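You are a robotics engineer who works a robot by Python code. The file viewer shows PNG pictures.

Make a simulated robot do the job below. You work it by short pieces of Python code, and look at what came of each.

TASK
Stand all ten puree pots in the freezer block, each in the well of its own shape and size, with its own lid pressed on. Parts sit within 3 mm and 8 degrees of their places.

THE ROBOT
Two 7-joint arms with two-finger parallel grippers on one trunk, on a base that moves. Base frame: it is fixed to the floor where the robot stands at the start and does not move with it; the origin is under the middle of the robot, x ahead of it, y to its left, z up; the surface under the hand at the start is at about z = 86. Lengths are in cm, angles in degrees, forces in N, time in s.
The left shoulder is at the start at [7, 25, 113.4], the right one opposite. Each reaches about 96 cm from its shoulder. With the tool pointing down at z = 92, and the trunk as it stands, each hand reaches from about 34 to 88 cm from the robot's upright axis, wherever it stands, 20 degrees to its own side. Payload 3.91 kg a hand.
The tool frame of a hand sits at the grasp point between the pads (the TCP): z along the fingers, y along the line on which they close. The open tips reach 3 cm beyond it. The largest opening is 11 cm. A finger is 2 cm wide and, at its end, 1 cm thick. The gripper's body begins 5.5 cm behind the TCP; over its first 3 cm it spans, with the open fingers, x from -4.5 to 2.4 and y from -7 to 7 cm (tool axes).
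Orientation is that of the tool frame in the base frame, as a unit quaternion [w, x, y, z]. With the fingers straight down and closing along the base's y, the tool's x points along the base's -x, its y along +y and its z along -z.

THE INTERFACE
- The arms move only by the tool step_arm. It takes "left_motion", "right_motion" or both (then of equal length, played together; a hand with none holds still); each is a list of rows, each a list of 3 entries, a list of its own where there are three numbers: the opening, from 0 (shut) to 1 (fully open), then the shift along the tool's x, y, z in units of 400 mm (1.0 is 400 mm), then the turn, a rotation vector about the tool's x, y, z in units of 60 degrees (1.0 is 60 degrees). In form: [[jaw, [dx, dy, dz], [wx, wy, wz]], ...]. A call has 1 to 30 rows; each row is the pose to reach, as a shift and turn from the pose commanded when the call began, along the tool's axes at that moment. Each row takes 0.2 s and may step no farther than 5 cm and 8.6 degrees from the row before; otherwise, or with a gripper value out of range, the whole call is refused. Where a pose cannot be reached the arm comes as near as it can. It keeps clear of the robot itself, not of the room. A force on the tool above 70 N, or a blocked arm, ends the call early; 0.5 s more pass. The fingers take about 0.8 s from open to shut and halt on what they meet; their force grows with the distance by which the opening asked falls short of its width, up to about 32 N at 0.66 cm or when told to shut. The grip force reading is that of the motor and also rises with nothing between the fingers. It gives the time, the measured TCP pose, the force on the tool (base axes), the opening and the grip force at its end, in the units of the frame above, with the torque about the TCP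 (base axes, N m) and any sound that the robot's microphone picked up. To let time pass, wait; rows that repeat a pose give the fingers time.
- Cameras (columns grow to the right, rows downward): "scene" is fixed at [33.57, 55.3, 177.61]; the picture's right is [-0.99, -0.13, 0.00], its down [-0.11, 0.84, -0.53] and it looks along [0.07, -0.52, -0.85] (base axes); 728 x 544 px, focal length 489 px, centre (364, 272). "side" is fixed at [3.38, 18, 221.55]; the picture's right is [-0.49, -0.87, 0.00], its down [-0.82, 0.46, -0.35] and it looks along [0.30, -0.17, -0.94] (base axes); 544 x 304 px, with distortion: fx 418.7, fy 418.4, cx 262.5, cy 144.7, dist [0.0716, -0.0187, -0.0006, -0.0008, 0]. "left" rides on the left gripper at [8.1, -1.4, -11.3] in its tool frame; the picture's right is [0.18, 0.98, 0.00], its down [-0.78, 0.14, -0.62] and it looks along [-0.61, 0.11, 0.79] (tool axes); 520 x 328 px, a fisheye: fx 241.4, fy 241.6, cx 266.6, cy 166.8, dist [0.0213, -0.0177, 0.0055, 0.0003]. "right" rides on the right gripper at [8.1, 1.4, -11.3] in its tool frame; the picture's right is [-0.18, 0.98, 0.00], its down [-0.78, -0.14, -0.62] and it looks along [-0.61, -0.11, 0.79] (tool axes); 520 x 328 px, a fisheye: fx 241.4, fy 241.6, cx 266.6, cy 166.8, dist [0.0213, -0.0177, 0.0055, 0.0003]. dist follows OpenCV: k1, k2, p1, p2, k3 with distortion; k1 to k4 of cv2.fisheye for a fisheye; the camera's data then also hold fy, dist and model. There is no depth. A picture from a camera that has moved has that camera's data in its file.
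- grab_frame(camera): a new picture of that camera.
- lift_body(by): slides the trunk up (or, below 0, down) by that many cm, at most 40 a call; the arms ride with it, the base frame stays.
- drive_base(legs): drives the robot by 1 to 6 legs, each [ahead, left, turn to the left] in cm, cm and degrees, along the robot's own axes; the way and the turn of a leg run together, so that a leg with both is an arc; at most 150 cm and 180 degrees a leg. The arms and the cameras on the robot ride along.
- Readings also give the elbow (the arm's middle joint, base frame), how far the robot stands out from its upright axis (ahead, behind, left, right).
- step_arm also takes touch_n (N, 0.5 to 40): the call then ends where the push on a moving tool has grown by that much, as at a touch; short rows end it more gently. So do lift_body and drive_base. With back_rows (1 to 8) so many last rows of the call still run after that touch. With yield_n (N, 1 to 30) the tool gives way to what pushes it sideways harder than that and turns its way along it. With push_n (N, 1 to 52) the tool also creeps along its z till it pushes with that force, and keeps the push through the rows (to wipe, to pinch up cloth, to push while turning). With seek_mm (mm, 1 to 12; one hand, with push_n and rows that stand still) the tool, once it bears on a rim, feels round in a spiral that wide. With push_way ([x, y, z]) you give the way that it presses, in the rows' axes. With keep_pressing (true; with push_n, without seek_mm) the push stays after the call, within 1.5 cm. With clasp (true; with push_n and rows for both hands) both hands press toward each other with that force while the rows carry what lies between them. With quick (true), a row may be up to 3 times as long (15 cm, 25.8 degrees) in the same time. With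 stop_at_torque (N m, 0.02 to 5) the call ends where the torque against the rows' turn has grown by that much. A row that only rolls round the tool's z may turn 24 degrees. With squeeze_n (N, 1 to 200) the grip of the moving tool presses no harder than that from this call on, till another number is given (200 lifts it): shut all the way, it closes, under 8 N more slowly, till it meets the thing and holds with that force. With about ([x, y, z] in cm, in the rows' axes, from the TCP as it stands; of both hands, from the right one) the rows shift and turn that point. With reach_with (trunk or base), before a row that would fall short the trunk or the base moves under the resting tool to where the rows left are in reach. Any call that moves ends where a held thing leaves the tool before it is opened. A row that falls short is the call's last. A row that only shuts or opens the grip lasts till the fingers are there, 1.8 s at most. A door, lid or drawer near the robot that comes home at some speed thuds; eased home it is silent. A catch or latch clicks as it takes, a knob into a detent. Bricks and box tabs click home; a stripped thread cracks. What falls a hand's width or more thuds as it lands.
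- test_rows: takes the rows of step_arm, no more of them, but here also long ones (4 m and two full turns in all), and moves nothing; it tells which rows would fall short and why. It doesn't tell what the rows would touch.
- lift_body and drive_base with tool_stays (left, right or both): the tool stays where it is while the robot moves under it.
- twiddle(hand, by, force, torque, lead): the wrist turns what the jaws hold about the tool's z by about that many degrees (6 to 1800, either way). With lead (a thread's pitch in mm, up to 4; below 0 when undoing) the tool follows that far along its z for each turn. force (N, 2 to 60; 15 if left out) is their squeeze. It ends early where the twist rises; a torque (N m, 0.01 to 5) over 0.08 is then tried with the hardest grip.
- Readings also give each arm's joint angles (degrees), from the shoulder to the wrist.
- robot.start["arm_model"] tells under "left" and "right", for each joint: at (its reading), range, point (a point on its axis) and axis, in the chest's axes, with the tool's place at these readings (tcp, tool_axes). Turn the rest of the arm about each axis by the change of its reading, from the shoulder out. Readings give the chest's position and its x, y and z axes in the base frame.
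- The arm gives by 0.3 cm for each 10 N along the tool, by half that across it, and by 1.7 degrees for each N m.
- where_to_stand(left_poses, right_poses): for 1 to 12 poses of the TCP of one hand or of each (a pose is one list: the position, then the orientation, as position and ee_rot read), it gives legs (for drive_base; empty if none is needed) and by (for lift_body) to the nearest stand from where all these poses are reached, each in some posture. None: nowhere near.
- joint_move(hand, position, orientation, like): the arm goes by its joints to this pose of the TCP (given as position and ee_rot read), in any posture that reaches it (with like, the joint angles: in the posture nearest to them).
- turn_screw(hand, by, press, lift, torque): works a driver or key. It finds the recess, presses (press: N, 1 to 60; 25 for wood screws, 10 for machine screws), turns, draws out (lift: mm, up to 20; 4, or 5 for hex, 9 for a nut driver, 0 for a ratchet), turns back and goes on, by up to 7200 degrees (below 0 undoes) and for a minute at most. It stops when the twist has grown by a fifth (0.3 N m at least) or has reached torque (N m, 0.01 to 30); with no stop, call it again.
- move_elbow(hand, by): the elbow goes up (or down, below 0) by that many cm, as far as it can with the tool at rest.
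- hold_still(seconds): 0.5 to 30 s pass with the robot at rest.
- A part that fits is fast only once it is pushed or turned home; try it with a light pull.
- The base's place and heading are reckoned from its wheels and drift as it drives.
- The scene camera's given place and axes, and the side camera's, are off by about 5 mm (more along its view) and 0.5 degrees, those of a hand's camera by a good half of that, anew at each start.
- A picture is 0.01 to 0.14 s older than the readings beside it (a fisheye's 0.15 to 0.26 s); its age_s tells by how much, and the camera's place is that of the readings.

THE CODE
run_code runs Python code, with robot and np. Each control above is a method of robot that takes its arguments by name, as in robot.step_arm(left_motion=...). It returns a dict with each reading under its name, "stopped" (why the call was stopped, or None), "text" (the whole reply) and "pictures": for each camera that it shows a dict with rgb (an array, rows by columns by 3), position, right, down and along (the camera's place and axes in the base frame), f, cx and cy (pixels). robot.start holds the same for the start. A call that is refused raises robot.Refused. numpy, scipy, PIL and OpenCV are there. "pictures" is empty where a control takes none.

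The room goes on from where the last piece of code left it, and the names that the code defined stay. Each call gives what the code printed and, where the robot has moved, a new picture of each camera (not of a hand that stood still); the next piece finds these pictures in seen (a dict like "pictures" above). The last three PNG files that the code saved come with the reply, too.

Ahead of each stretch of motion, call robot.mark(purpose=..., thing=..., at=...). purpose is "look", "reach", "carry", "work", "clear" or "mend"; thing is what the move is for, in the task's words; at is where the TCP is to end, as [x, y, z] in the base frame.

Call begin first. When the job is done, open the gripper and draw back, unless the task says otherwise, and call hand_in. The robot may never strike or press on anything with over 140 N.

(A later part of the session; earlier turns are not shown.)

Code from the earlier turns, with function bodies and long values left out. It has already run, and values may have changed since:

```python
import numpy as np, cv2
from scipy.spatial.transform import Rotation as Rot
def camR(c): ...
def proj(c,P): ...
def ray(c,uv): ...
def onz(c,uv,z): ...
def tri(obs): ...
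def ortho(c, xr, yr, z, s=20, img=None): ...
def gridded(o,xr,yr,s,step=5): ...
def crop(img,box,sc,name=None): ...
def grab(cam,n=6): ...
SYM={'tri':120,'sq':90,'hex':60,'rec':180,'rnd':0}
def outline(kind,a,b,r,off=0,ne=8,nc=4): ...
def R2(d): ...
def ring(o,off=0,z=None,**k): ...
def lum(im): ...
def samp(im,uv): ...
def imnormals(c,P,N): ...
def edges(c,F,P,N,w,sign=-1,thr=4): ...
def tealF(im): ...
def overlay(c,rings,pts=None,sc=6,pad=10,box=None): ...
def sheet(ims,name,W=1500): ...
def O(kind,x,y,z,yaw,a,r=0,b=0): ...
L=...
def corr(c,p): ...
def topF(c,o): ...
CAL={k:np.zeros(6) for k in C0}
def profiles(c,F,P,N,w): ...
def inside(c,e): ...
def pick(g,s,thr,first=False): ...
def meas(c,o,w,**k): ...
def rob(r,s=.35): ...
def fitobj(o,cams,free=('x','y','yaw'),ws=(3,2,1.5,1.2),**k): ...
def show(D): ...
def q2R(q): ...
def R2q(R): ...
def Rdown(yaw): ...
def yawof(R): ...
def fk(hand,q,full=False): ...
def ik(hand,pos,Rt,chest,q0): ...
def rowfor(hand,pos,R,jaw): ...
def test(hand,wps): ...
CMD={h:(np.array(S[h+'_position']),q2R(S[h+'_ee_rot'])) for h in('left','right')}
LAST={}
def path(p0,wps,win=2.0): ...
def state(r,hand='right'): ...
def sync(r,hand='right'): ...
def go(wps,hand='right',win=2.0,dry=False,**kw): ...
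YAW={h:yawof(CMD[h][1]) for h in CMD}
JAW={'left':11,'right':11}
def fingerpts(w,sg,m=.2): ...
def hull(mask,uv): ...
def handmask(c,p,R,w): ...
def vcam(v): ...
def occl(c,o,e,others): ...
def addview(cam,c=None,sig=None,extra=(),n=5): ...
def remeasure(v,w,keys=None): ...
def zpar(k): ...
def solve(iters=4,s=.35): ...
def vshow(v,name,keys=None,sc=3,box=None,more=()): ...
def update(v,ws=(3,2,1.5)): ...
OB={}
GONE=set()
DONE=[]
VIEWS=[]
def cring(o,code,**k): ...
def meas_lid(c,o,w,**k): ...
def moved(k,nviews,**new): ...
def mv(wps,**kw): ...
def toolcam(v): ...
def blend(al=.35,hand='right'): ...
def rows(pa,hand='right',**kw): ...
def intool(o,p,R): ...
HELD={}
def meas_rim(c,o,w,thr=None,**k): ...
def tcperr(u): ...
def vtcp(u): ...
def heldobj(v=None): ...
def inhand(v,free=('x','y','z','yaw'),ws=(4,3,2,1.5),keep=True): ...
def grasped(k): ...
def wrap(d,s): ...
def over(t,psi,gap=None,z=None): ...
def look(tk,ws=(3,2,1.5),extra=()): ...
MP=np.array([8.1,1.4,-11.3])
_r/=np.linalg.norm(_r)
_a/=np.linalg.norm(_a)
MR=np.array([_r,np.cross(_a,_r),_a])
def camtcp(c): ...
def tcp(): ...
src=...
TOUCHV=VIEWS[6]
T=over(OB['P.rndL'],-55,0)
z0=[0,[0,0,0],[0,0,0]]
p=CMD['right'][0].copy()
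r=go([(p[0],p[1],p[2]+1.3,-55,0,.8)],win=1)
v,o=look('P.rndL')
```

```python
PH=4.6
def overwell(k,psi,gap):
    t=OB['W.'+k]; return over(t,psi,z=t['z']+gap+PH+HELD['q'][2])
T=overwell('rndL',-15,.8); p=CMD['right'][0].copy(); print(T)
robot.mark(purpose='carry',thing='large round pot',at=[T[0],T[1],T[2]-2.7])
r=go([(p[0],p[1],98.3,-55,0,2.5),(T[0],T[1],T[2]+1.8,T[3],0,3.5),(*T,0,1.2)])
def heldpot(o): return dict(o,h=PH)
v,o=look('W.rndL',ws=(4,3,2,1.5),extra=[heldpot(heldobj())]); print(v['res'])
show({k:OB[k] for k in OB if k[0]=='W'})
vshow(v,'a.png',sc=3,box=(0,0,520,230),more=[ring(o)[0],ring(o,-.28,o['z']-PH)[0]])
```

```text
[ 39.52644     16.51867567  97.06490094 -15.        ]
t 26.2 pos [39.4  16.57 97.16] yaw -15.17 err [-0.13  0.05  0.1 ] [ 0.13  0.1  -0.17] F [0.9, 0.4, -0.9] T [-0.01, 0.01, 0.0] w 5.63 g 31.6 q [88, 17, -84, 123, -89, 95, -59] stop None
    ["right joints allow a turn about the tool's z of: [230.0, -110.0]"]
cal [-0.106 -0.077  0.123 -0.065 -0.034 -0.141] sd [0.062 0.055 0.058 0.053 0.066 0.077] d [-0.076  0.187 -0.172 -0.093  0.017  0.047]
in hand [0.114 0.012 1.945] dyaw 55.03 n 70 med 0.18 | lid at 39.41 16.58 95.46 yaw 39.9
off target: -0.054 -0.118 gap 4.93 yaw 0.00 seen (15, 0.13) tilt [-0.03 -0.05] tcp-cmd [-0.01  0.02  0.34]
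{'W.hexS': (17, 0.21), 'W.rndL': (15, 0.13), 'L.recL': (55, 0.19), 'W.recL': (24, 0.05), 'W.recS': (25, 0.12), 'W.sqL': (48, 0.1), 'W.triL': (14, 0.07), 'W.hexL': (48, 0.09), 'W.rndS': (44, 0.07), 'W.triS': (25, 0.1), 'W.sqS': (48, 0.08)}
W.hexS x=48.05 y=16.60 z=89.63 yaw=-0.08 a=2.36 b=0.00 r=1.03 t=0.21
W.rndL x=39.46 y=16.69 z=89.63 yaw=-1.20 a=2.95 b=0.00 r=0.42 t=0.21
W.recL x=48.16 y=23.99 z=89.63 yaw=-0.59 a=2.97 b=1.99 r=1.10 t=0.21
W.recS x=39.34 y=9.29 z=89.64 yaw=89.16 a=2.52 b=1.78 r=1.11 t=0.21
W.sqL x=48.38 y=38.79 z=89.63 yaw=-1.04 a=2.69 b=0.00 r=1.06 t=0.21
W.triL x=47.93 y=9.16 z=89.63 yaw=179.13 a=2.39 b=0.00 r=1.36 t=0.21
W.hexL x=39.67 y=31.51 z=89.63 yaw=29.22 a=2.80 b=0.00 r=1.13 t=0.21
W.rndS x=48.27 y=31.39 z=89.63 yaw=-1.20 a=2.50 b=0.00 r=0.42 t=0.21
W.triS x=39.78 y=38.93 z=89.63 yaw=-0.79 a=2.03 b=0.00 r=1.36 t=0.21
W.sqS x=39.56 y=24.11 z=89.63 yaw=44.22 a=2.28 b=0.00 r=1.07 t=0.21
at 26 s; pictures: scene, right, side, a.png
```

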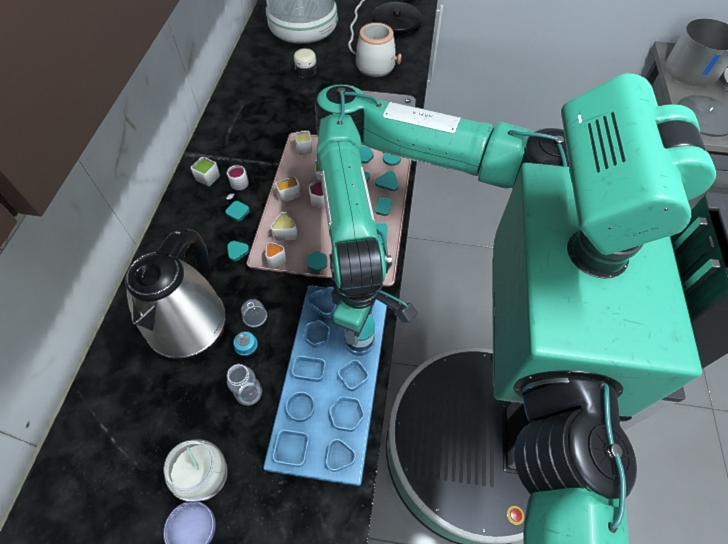

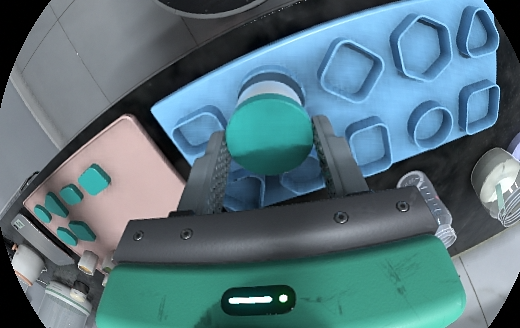

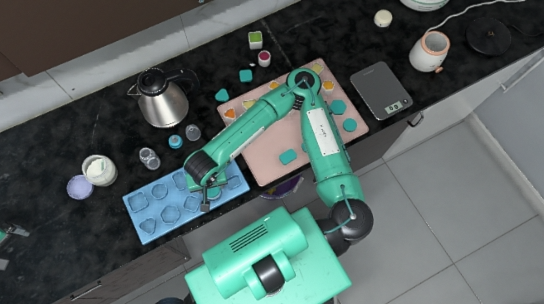

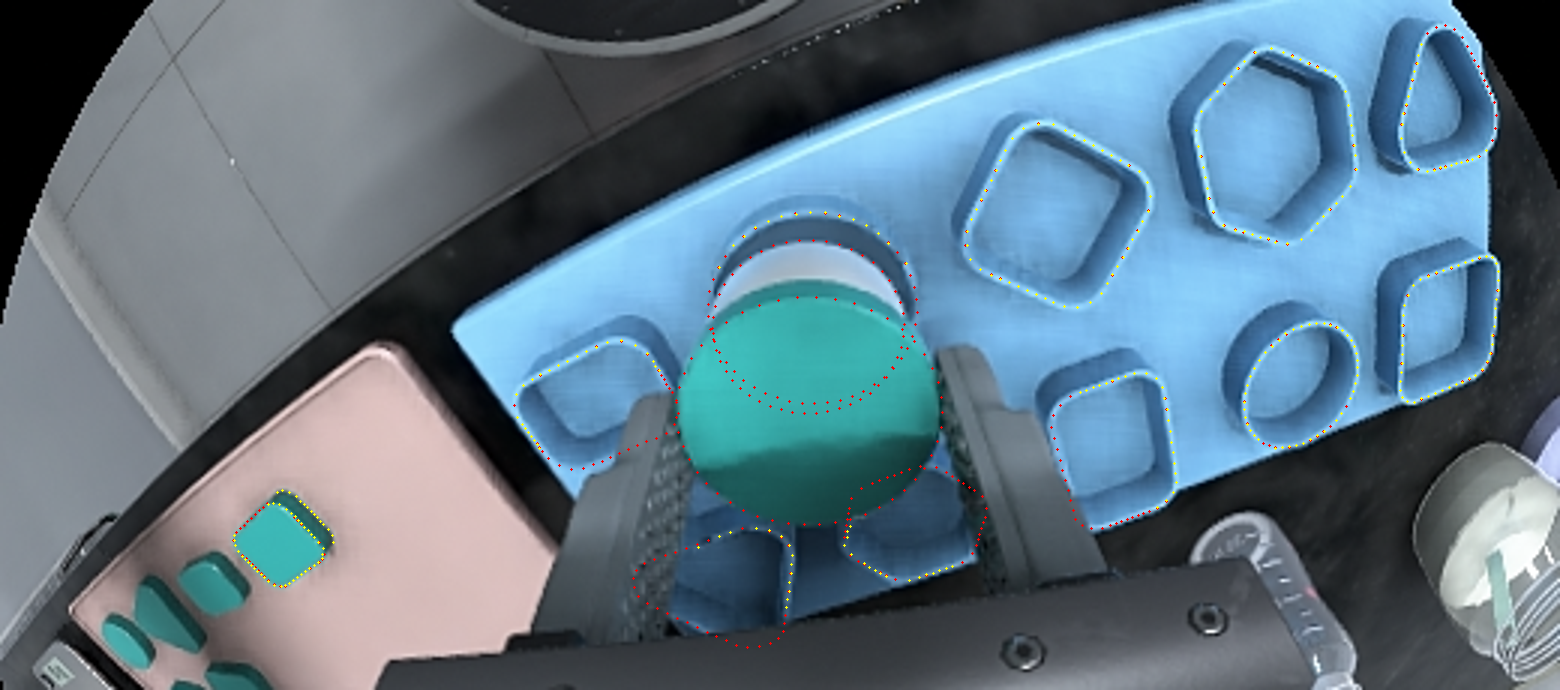

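```python
src=open('ba.py').read().replace("(.06,.07) if","(.1,.08) if"); open('ba.py','w').write(src); exec(src)
for u in VIEWS[3:]: u['sig']=(.1,.08)
remeasure(v,2); solve(3); o=inhand(v); CMD['right']=(vtcp(v)[0],CMD['right'][1]); print(v['d'].round(2))
W=OB['W.rndL']
for z in(87.2,87.6,88.0): q=onz(vcam(v),(810/3-.5,196/3-.5),z); print(z,np.hypot(q[0]-W['x'],q[1]-W['y']))
T=overwell('rndL',-15,0); print(T,CMD['right'][0])
r=rows([(T[0],T[1],T[2]+g,T[3],0) for g in [.8,.4,0,-.4,-.8,-1.15,-1.4,-1.6,-1.75,-1.9,-2.05,-2.2,-2.35,-2.5,-2.65]],touch_n=4)
v,o=look('W.rndL',extra=[heldpot(heldobj())]); print('floor',o['z']-PH)
vshow(v,'a.png',sc=3,box=(0,0,520,230),more=[ring(o)[0]])
```

```text
in hand [0.111 0.003 1.957] dyaw 55.03 n 70 med 0.15 | lid at 39.41 16.55 95.47 yaw 39.9
[-0.09  0.22 -0.18 -0.06  0.04  0.04]
87.2 2.7970907304280526
87.6 2.8960390456421656
88.0 2.9949876997865914
[ 39.57077541  16.64593244  96.19357634 -15.        ] [39.51640264 16.52019167 97.42429694]
t 28.6 pos [39.51 16.73 94.66] yaw -15.29 err [-0.06  0.08  1.12] [ 0.13  0.1  -0.29] F [0.3, 0.2, 0.9] T [0.0, 0.03, -0.03] w 5.63 g 31.8 q [86, 17, -86, 123, -92, 94, -59] stop stopped in row 9 (right hand): the force on the tool changed by as much as was asked; the commanded pose now lies on the row's line, as far along as the tool got
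    ["right joints allow a turn about the tool's z of: [230.0, -110.0]", "stopped in row 9 (right hand): the force on the tool changed by as much as was asked; the commanded pose now lies on the row's line, as far along as the tool got"]
cal [-0.123 -0.094  0.131 -0.062 -0.031 -0.102] sd [0.077 0.069 0.071 0.053 0.073 0.088] d [-0.014 -0.047  0.105  0.029  0.012  0.019]
in hand [ 0.133 -0.003  1.954] dyaw 55.03 n 66 med 0.18 | lid at 39.41 16.71 92.68 yaw 39.9
off target: -0.034 -0.002 gap 2.15 yaw 0.00 seen (13, 0.09) tilt [-0.07  0.01] tcp-cmd [-0.02  0.03  1.1 ]
floor 88.08459631613759
at 29 s; pictures: scene, right, side, a.png
```

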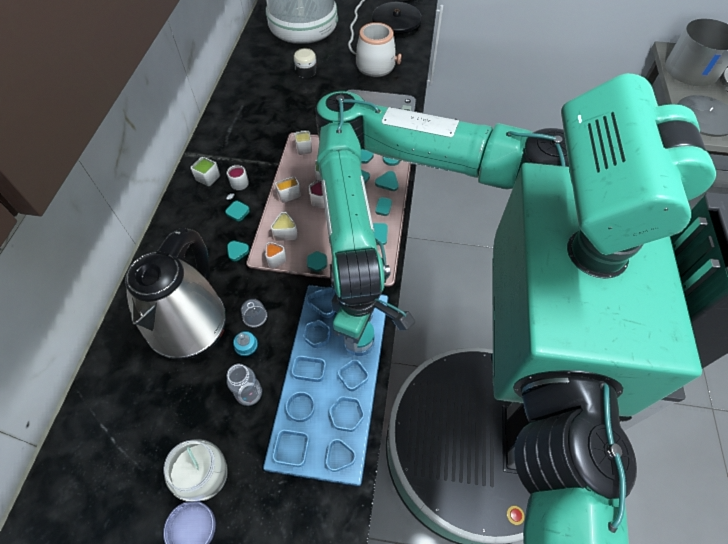

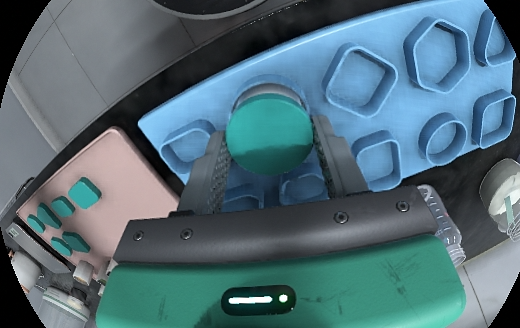

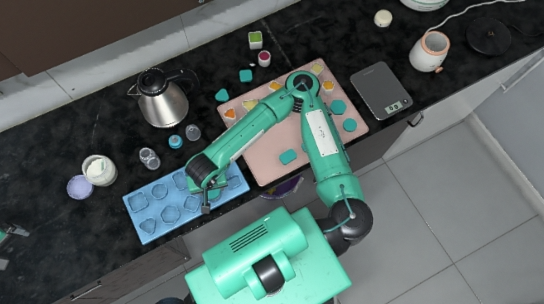

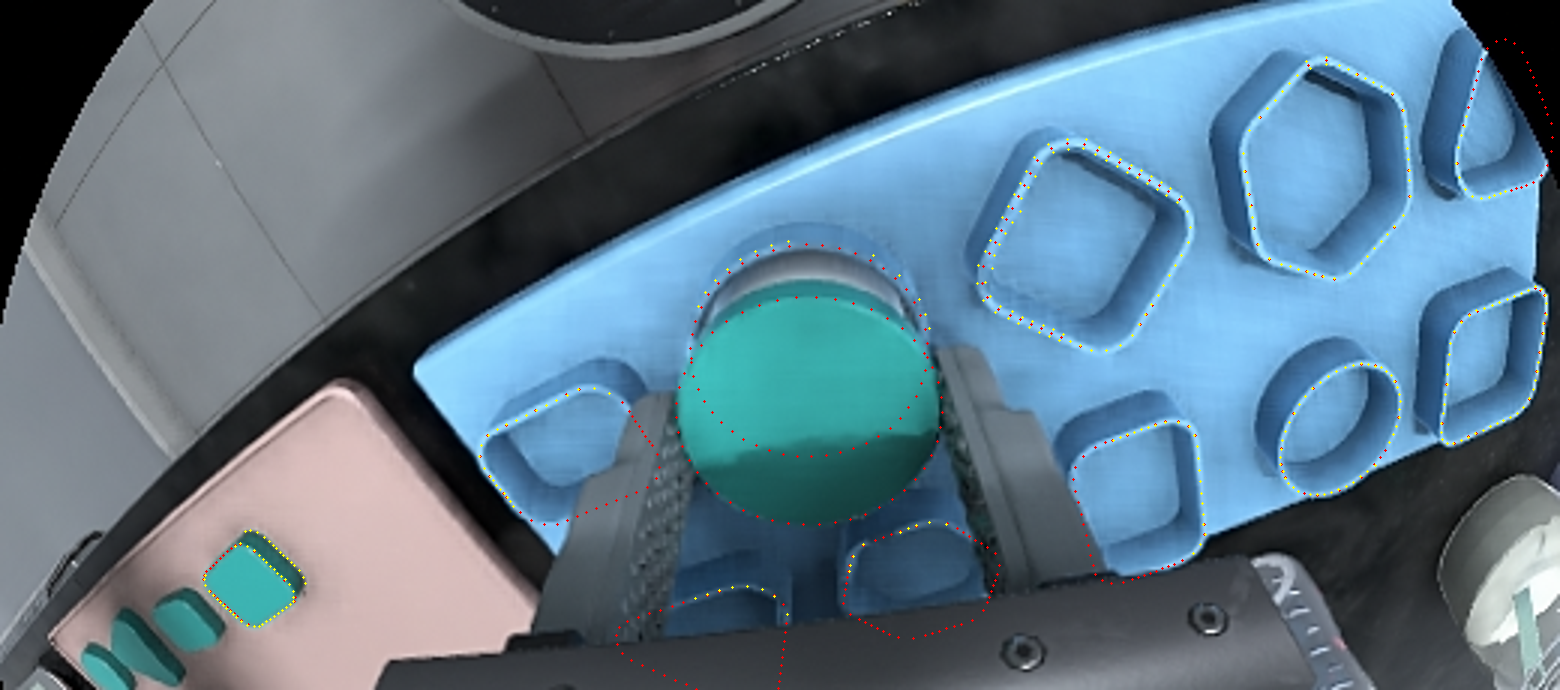

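```python
vshow(v,'a.png',keys=['W.sqS','W.hexL','W.rndS'],sc=6,more=[ring(OB[k],-.12,88.1)[0] for k in ['W.sqS','W.hexL','W.rndS']])
open('job.py','a').write('''
def grip_geom(o,psi):
    """pad centre (x,y) and width for tool yaw psi"""
    u=np.array([-np.sin(np.radians(psi)),np.cos(np.radians(psi))]); P=ring(o,nc=12)[0][:,:2]-[o['x'],o['y']]; s=P@u
    return np.array([o['x'],o['y']])+u*(s.max()+s.min())/2,s.max()-s.min()
def clearance(cxy,psi,w,obst):
    best=9
    for o,off,th in obst:
        P=(ring(o,off)[0][:,:2]-cxy)@R2(psi)
        dx=np.maximum(np.abs(P[:,0])-1.15,0); dy=np.maximum(np.abs(np.abs(P[:,1])-(w/2+th/2))-th/2,0)
        best=min(best,np.hypot(dx,dy).min())
    return best
''')
exec(open('job.py').read())
chest=np.array([1.9,15.15,113.4]); Q7={}
for k in OB:
    if '#' not in k: q,e=ik('right',np.array([OB[k]['x'],OB[k]['y'],94]),Rdown(-90),chest,np.array([80,50,-80,120,-95,95,-40.])); Q7[k]=q[6]-90
print({k:round(x) for k,x in Q7.items()})
def options(k,todo,done):
    l,p,w=OB['L.'+k],OB['P.'+k],OB['W.'+k]; kind=l['kind']; s=SYM[kind]
    step={'tri':60,'hex':60,'sq':90,'rec':90,'rnd':15}[kind]; out=[]
    okq=lambda key,psi:-160<Q7[key]-psi<150
    for pl in (l['yaw']-90)%step+np.arange(-360,120,step):
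        if not(okq('L.'+k,pl) and pl>-200): continue
        c,wd=grip_geom(l,pl)
        cl=clearance(c,pl,wd+1.0,[(OB['L.'+j],0,1.05) for j in todo if j!=k]+[(OB['P.'+j],.1,1.7) for j in todo])
        if cl<.5: continue
        dy=l['yaw']-pl
        for pp in ((p['yaw']-dy)%s+np.arange(-360,120,s) if s else np.arange(-180,90,15)):
            if not okq('P.'+k,pp) or abs(pp-pl)>125: continue
            lp=dict(l,x=p['x'],y=p['y'],yaw=pp+dy); cp=clearance(grip_geom(lp,pp)[0],pp,wd,[(OB['P.'+j],.1,1.05) for j in todo if j!=k])
            for pw in ((w['yaw']-dy)%s+np.arange(-360,120,s) if s else np.arange(-180,90,15)):
                if not okq('W.'+k,pw) or abs(pw-pp)>(125 if s else 31): continue
                lw=dict(l,x=w['x'],y=w['y'],yaw=pw+dy)
                cw=clearance(grip_geom(lw,pw)[0],pw,wd+.8,[(OB['W.'+j],-.1,1.05) for j in done])
                if min(cp,cw)>.6: out.append((pl,pp,pw,wd,cl,cp,cw))
    return out
def plan(order,psi0,done):
    best=[(0,psi0,[])]; done=list(done)
    for i,k in enumerate(order):
        nb=[]
        for op in options(k,order[i:],done):
            pl,pp,pw,wd,cl,cp,cw=op
            c=1.5*abs(pp-pl)+abs(pw-pp)+40*sum(max(0,1.3-x) for x in(cl,cp,cw))+.15*abs(pp+35)
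            b=min(best,key=lambda b:b[0]+abs(pl-b[1])); nb.append((b[0]+abs(pl-b[1])+c,pw,b[2]+[(k,op)]))
        best=sorted(nb,key=lambda b:b[0])[:40]; done.append(k)
    return dict(best[0][2])
ORDER=['recL','hexL','recS','triL','hexS','sqS','rndS','sqL','triS']
PLAN=plan(ORDER,-15,['rndL'])
for k in PLAN: print(k,np.round(PLAN[k],1))
for op in options('triS',['triS'],[k for k in L if k!='triS']): print(np.round(op,1))
```

```text
{'L.hexS': -108, 'P.hexS': -158, 'W.hexS': -89, 'L.rndL': -122, 'P.rndL': -98, 'W.rndL': -75, 'L.recL': -108, 'P.recL': -141, 'W.recL': -87, 'L.recS': -124, 'P.recS': -145, 'W.recS': -79, 'L.sqL': -142, 'P.sqL': -178, 'W.sqL': -90, 'L.triL': -140, 'P.triL': -126, 'W.triL': -93, 'L.hexL': -155, 'P.hexL': -134, 'W.hexL': -74, 'L.rndS': -155, 'P.rndS': -158, 'W.rndS': -87, 'L.triS': -133, 'P.triS': -119, 'W.triS': -77, 'L.sqS': -146, 'P.sqS': -162, 'W.sqS': -74}
recL [  3.8 -57.7 -90.6   5.7   1.3   1.6   4.7]
hexL [-57.7 -70.1 -60.8   5.4   1.4   3.8   6.9]
recS [-96.6 -80.5 -90.9   3.3   4.7   5.6   3.8]
triL [-132.4 -107.6 -150.9    5.6    1.2    4.6    3.7]
hexS [-139.5 -114.6  -90.6    4.5    4.2    2.1    2. ]
sqS [-113.5  -70.   -45.8    4.5    4.     9.     1.4]
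rndS [-30.  -30.  -30.    4.8   4.2   4.2   1.6]
sqL [-20.7 -22.6  -0.9   5.2   9.    9.    1. ]
triS [ -8.5 -17.  -30.9   4.6   6.5   9.    1.2]
[-188.5 -197.  -210.9    4.6    6.5    9.     1.2]
[-188.5 -197.   -90.9    4.6    6.5    9.     2.6]
[-188.5  -77.   -90.9    4.6    6.5    9.     2.6]
[-188.5  -77.    29.1    4.6    6.5    9.     0.7]
[-128.5 -137.  -150.9    4.6    3.7    9.     0.7]
[-128.5 -137.   -30.9    4.6    3.7    9.     1.2]
[-128.5  -17.   -30.9    4.6    3.7    9.     1.2]
[-68.5 -77.  -90.9   4.6   2.8   9.    2.6]
[-68.5 -77.   29.1   4.6   2.8   9.    0.7]
[ -8.5 -17.  -30.9   4.6   6.5   9.    1.2]
at 29 s; pictures: a.png
```

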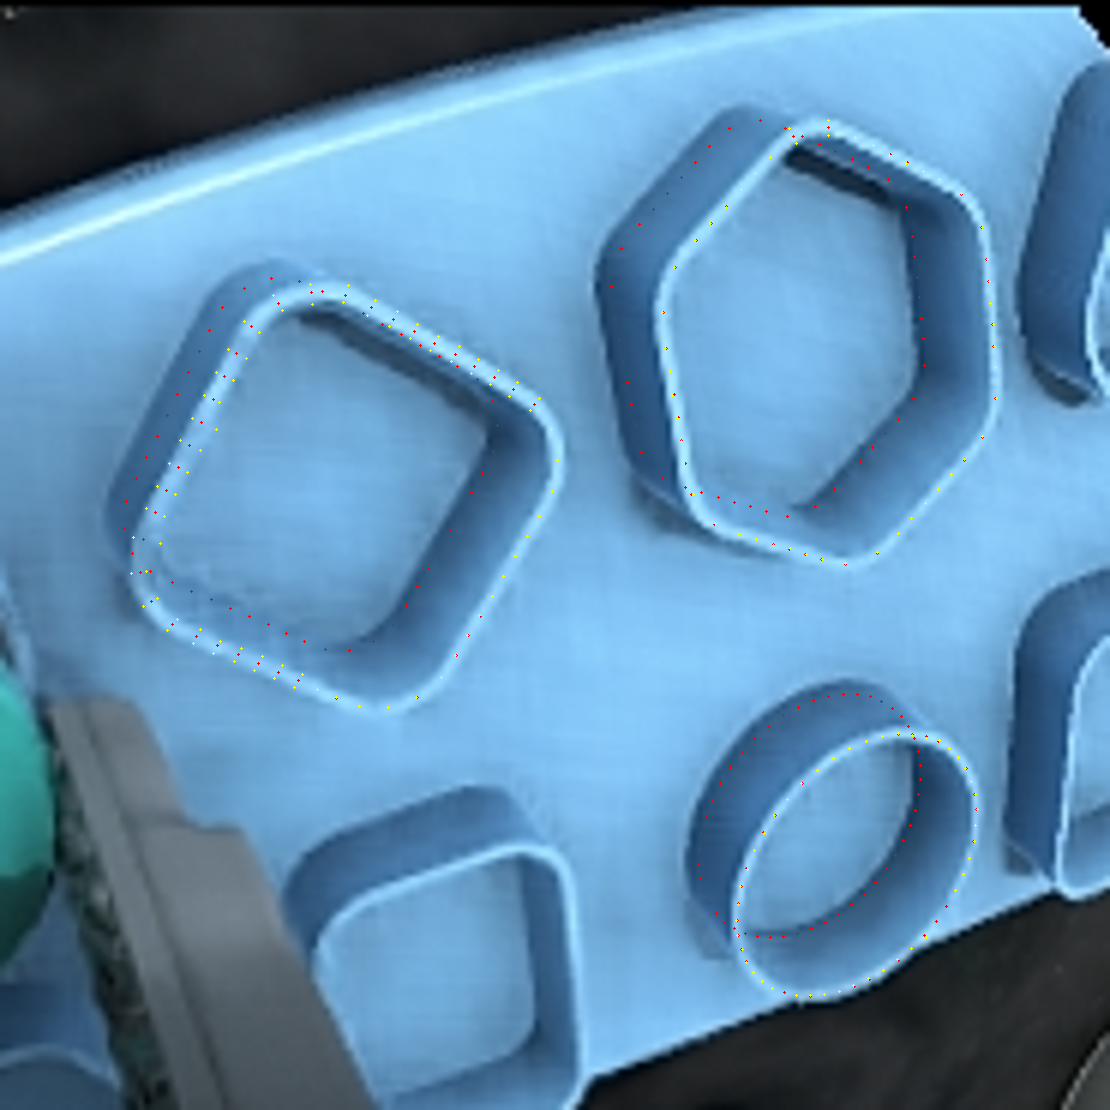

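```python
def toolcam(v):
    c=dict(vcam(v)); p,R=vtcp(v)
    c['position']=R.T@(c['position']-p)
    for k in('right','down','along'): c[k]=R.T@c[k]
    return c
tc=toolcam(v)
for uv in [(150+329/5-.5,659/5-.5),(150+367/5-.5,768/5-.5),(150+858/5-.5,577/5-.5)]: print('finger',onz(tc,uv,2.95).round(2))
open('job.py','a').write('''
def move(wps,jaw0=None,pre=(),post=(),win=2.0,**kw):
    pa=path(list(CMD['right'][0])+[YAW['right'],JAW['right'] if jaw0 is None else jaw0],wps,win)
    pa=list(pre)+[tuple(w) for w in pa]+list(post)
    if len(pa)>12:
        t=robot.test_rows(right_motion=[rowfor('right',w[:3],Rdown(w[3]),w[4]) for w in pa[:30]])['text']
        assert t.startswith('every row'),t
    assert len(pa)<=30,len(pa)
    return rows(pa,**kw)
def setcmd(v,al=.3):
    p,R=vtcp(v); p=np.r_[p[:2],(p[2]+v['p'][2]+LAST['right_position'][2])/3]; R0=CMD['right'][1]
    R=Rot.from_rotvec(al*Rot.from_matrix(R@R0.T).as_rotvec()).as_matrix()@R0
    CMD['right']=(p,R); YAW['right']+=wrap(yawof(R)-YAW['right'],360)
def look(tk,ws=(3,2,1.5),pot=False):
    h=heldobj(); v=addview('right',extra=[h]+([dict(h,h=PH,a=h['a']-.3,b=h['b']-.3,r=h['r']-.3)] if pot else [])); update(v,ws); o=inhand(v); t=OB[tk]; p,R=vtcp(v)
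    o['off']=(o['x']-t['x'],o['y']-t['y'],o['z']-(PH if pot else o['h'])-t['z'],wrap(o['yaw']-t['yaw'],SYM[t['kind']]))
    print('OFF %.3f %.3f gap %.2f yaw %.2f'%o['off'],'seen',v['res'].get(tk),'tilt',np.degrees(R[:2,2]).round(2),'tcp-cmd',(p-CMD['right'][0]).round(2))
    setcmd(v); return v,o
def grasppose(k,psi):
    o=OB['L.'+k]; st={'tri':60,'hex':60,'sq':90,'rec':90,'rnd':0}[o['kind']]
    psi=psi+wrap(o['yaw']-90-psi,st); c,w=grip_geom(o,psi); c=c-(Rdown(psi)@[PADX,0.03,0])[:2]
    return np.array([c[0],c[1],o['z']-o['h']+3.1,psi]),w
def release_to(k,via=()):
    """let go of the placed pot and reach over the next lid"""
    p=CMD['right'][0].copy(); ps=YAW['right']; w0=LAST['right_grip_width']+.9
    DONE.append(dict(heldobj(),h=PH)); GONE.add('W.'+HELD['k'][2:])
    robot.mark(purpose='clear',thing=NAME[HELD['k'][2:]]+' pot',at=[p[0],p[1],p[2]])
    rows([(*p,ps,w0)])
    G,w=grasppose(k,PLAN[k][0])
    robot.mark(purpose='reach',thing='lid of the '+NAME[k]+' pot',at=G[:3].tolist())
    move([(p[0],p[1],p[2]+3.6,ps,w0,2)]+[(*a,w+1.1) for a in via]+[(G[0],G[1],97.5,G[3],w+1.1),(G[0],G[1],94.4,G[3],w+1.1,1.6)])
    v=addview('right'); update(v,(4,3,2,1.5)); print(v['res']); setcmd(v); show({k:OB['L.'+k]})
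    return v
NAME={a+b:{'L':'large ','S':'small '}[b]+n for a,n in dict(rnd='round',rec='oblong',sq='square',tri='triangular',hex='hexagonal').items() for b in 'LS'}
''')
exec(open('job.py').read()); PADX=-.05
v=release_to('recL'); vshow(v,'a.png',sc=3,box=(0,0,520,230))
```

```text
finger [ 0.89 -3.58  2.95]
finger [-0.94 -3.56  2.95]
finger [0.87 3.56 2.95]
t 29.1 pos [39.52 16.72 94.69] yaw -15.29 err [-0.03  0.04  0.05] [ 0.01  0.11 -0.29] F [0.2, -0.6, -1.1] T [0.0, 0.02, 0.0] w 6.51 g 0.0 q [86, 17, -86, 123, -92, 94, -59] stop None
    ["right joints allow a turn about the tool's z of: [230.0, -110.0]"]
t 31.8 pos [ 38.72 -11.36  94.33] yaw 3.78 err [ 0.02 -0.08 -0.07] [ 0.23 -0.11  0.  ] F [-0.6, 1.3, -0.7] T [-0.01, -0.02, 0.01] w 6.81 g 0.1 q [81, 67, -81, 141, -92, 93, -111] stop None
    ["right joints allow a turn about the tool's z of: [280.0, -60.0]"]
cal [-0.144 -0.137  0.087 -0.07  -0.03  -0.092] sd [0.069 0.06  0.068 0.047 0.071 0.085] d [-0.114  0.15  -0.203  0.009 -0.001  0.046]
{'L.recL': (58, 0.15), 'L.recS': (65, 0.15), 'W.recS': (48, 0.05), 'L.sqL': (53, 0.07), 'L.triL': (48, 0.14), 'W.triL': (31, 0.1), 'L.hexL': (63, 0.14), 'L.rndS': (65, 0.15)}
recL x=38.71 y=-11.19 z=87.32 yaw=93.78 a=2.85 b=1.90 r=1.00 h=0.90
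at 32 s; pictures: scene, right, side, a.png
```

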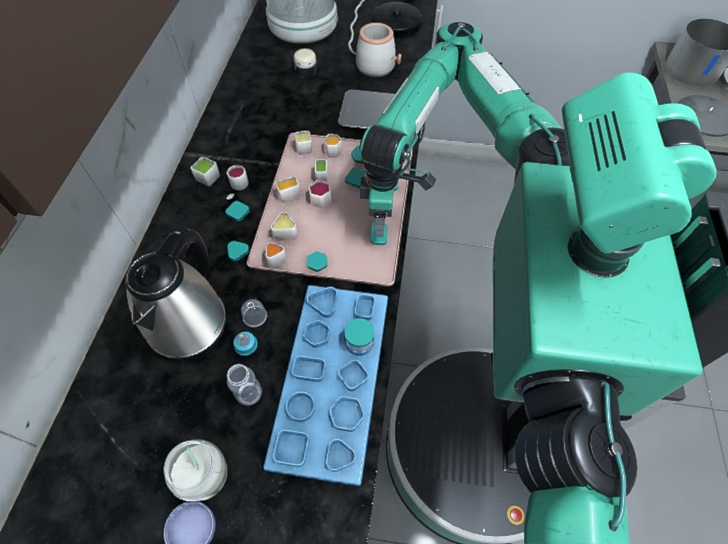

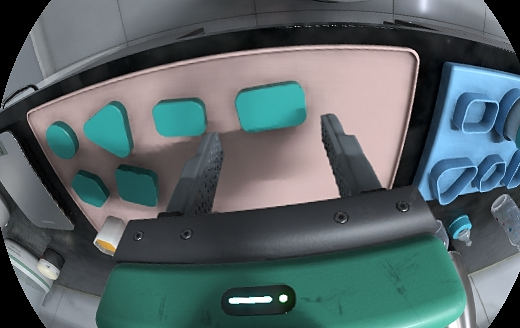

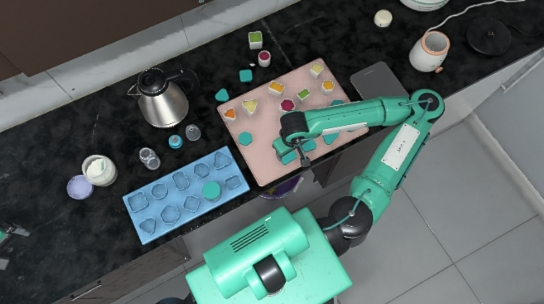

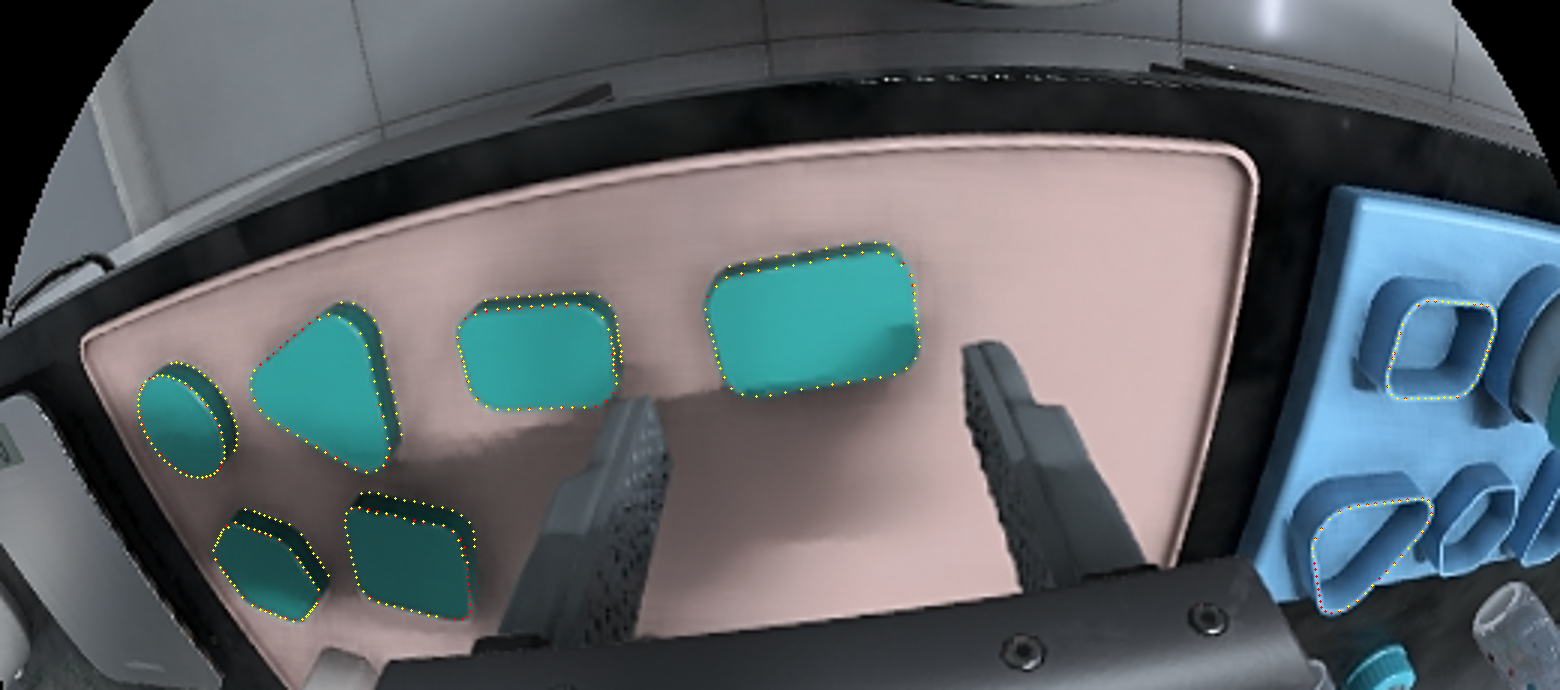

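```python
src=open('ba.py').read()
src=src.replace("            elif key[0]=='V': sg=","""            elif key[0]=='V' and key[2]<3 and 'sz' in VIEWS[key[1]]:
                if key[2]==0:
                    u=VIEWS[key[1]]; Rc=camR(u['c']); M=Rc@np.diag(1/np.array([.07,.07,u['sz']])**2)@Rc.T; cols=[idx[('V',key[1],j)] for j in range(3)]
                    H[np.ix_(cols,cols)]+=M; b[cols]+=M@u['d'][:3]
                continue
            elif key[0]=='V': sg=""").replace("extra=(),n=5):","extra=(),n=5,sz=.4):").replace("v['p'],v['R']=camtcp(c);","v['p'],v['R']=camtcp(c); v['sz']=sz;")
open('ba.py','w').write(src); exec(src)
for i,u in enumerate(VIEWS):
    if i>=3: u['sz']=.07 if i in(3,6,7,10,11,14) else .4
solve(2); print(CAL['right'].round(2))
for u in VIEWS[3:]: print(u['p'].round(2),(vtcp(u)[0]-u['p']).round(2))
open('job.py','a').write('''
def setcmd(v,al=.3):
    p,R=vtcp(v); p=np.r_[p[:2],(v['p'][2]+LAST['right_position'][2])/2]; R0=CMD['right'][1]
    R=Rot.from_rotvec(al*Rot.from_matrix(R@R0.T).as_rotvec()).as_matrix()@R0
    CMD['right']=(p,R); YAW['right']+=wrap(yawof(R)-YAW['right'],360)
def grasp(k):
    G,w=grasppose(k,YAW['right'])
    move([(G[0],G[1],G[2]+2.5,G[3],w+1.,2),(G[0],G[1],G[2]+.3,G[3],w+.9,1.6),(*G,w+.8,.4)],post=[(*G,0)],win=1.5)
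    p,R=tcp(); o=OB['L.'+k]; HELD.update(k='L.'+k,q=intool(o,p,R),dyaw=o['yaw']-yawof(R)); GONE.add('L.'+k)
    v=addview('right',extra=[heldobj()],sz=.07); update(v,(3,1.5)); o=inhand(v); setcmd(v); print('width model %.2f'%w,'tcp',vtcp(v)[0].round(2))
    return v,o
def to_pot(k,via=()):
    t=OB['P.'+k]; T=over(t,PLAN[k][1],3.2); p=CMD['right'][0].copy()
    robot.mark(purpose='carry',thing='lid of the '+NAME[k]+' pot',at=over(t,PLAN[k][1],0)[:3].tolist())
    move([(p[0],p[1],96.6,YAW['right'],0,3)]+[(*a,0) for a in via]+[(T[0],T[1],T[2]+1.2,T[3],0,4.2),(*T,0,.8)])
    return look('P.'+k,(4,3,2,1.5))
def zoom(v,o,more=(),sc=5): return vshow(v,None,sc=sc,box=(190,50,350,190),more=[ring(o)[0],cring(o,1)[0]]+list(more))
''')
exec(open('job.py').read()); setcmd(v)
v,o=grasp('recL'); zoom(v,o).save('a.png')
```

```text
[-0.15 -0.18  0.11 -0.05 -0.   -0.1 ]
[ 46.87 -21.04 111.24] [-0.01  0.13  0.08]
[ 46.31 -11.48  93.93] [ 0.03 -0.01  0.06]
[ 51.84 -12.74  90.95] [-0.02 -0.06  0.06]
[ 51.73 -12.79  89.4 ] [ 0.01 -0.03 -0.03]
[ 51.89 -12.82  89.47] [-0.07  0.01  0.07]
[42.36 -3.2  97.47] [0.04 0.09 0.04]
[42.35 -2.98 93.91] [ 0.   -0.09  0.16]
[42.36 -3.15 93.28] [ 0.02 -0.06 -0.07]
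[42.38 -3.28 93.07] [-0.03  0.1  -0.05]
[42.41 -3.23 93.61] [-0.02  0.07 -0.24]
[39.49 16.63 97.14] [ 0.03 -0.05  0.36]
[39.53 16.7  94.75] [ 0.02  0.03 -0.06]
[ 38.67 -11.25  94.37] [-0.02 -0.11  0.31]
t 34.1 pos [ 38.66 -11.15  89.61] yaw 3.67 err [0.01 0.07 0.09] [-0.11 -0.   -0.15] F [-0.1, 0.7, 2.1] T [-0.04, 0.05, -0.01] w 5.66 g 31.8 q [75, 67, -84, 140, -100, 89, -111] stop None
    ["right joints allow a turn about the tool's z of: [280.0, -60.0]"]
cal [-0.177 -0.168  0.11  -0.051 -0.003 -0.083] sd [0.05  0.047 0.056 0.046 0.062 0.073] d [-0.015  0.063  0.022 -0.02   0.024  0.042]
in hand [-0.022 -0.037  2.164] dyaw 90.09 n 74 med 0.10 | lid at 38.75 -11.21 87.29 yaw 93.8
width model 5.70 tcp [ 38.73 -11.17  89.45]
at 34 s; pictures: scene, right, side, a.png
```

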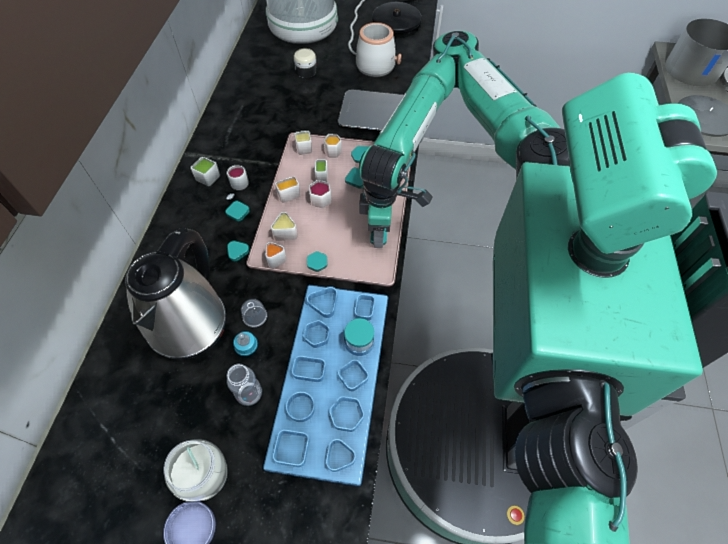

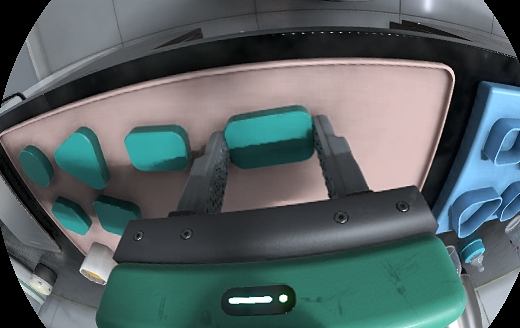

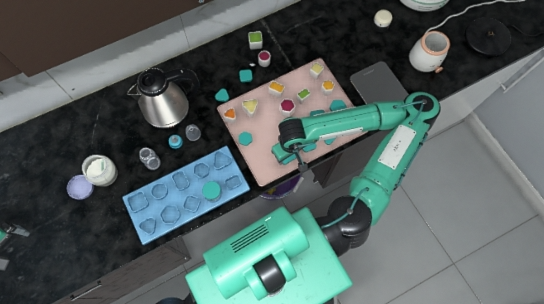

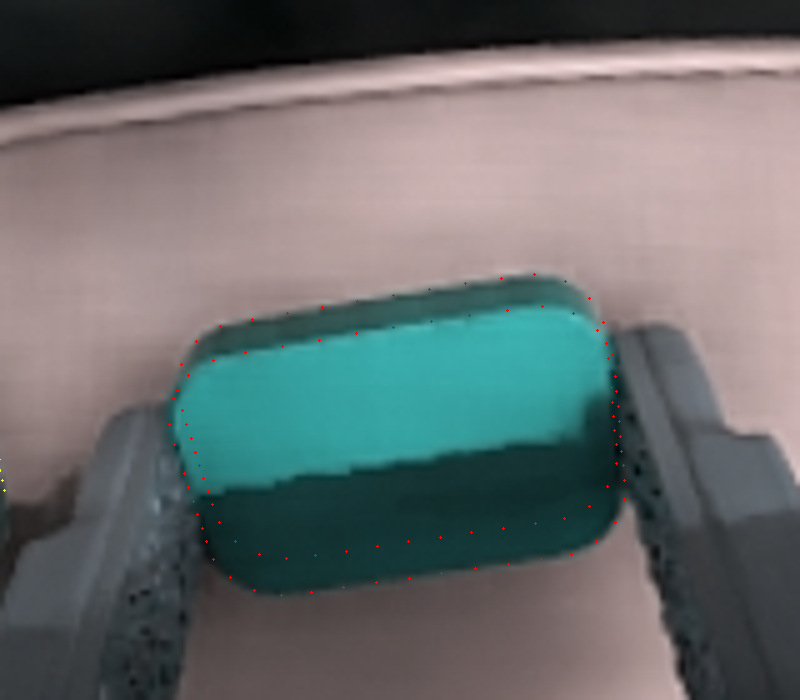

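```python
src=open('job.py').read().replace("update(v,ws); o=inhand(v); t=OB[tk]","update(v,ws); o=inhand(v,('x','y','yaw')); t=OB[tk]")
src=src.replace("update(v,(3,1.5)); o=inhand(v); setcmd(v)","update(v,(3,1.5)); o=inhand(v); HELD['q'][2]+=.6*(o['z']-OB['L.'+k]['z']); o=inhand(v,('x','y','yaw')); setcmd(v)")
open('job.py','w').write(src); exec(src)
v,o=to_pot('recL'); print(v['res']); show({'P':OB['P.recL']})
sheet([zoom(v,o),vshow(v,None,sc=2.8,box=(0,0,520,230))],'a.png')
```

```text
t 37.3 pos [ 61.83 -19.66  97.14] yaw -57.64 err [-0.05  0.23  0.08] [ 0.05 -0.16  0.1 ] F [-0.4, 0.7, 0.2] T [0.01, 0.0, 0.02] w 5.63 g 32.2 q [86, 57, -80, 98, -92, 96, -82] stop None
    ["right joints allow a turn about the tool's z of: [250.0, -90.0]"]
cal [-0.185 -0.159  0.116 -0.053  0.026 -0.113] sd [0.049 0.046 0.054 0.042 0.059 0.068] d [-0.078  0.229 -0.219 -0.019 -0.014  0.054]
in hand [-0.04  -0.033  2.164] dyaw 89.81 n 74 med 0.20 | lid at 61.97 -19.93 95.06 yaw 32.1
OFF 0.048 -0.000 gap 3.37 yaw -0.89 seen (17, 0.12) tilt [ 0.19 -0.05] tcp-cmd [0.09 0.01 0.17]
{'P.hexS': (13, 0.21), 'P.recL': (17, 0.12), 'L.recS': (57, 0.16), 'P.recS': (35, 0.11), 'L.sqL': (60, 0.11), 'L.triL': (47, 0.07), 'L.hexL': (62, 0.12), 'P.hexL': (48, 0.07), 'L.rndS': (64, 0.13), 'P.rndS': (14, 0.13), 'L.sqS': (39, 0.08)}
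P x=61.93 y=-19.93 z=90.78 yaw=32.98 a=2.48 b=1.51 r=0.60 t=0.16
at 37 s; pictures: scene, right, side, a.png
```

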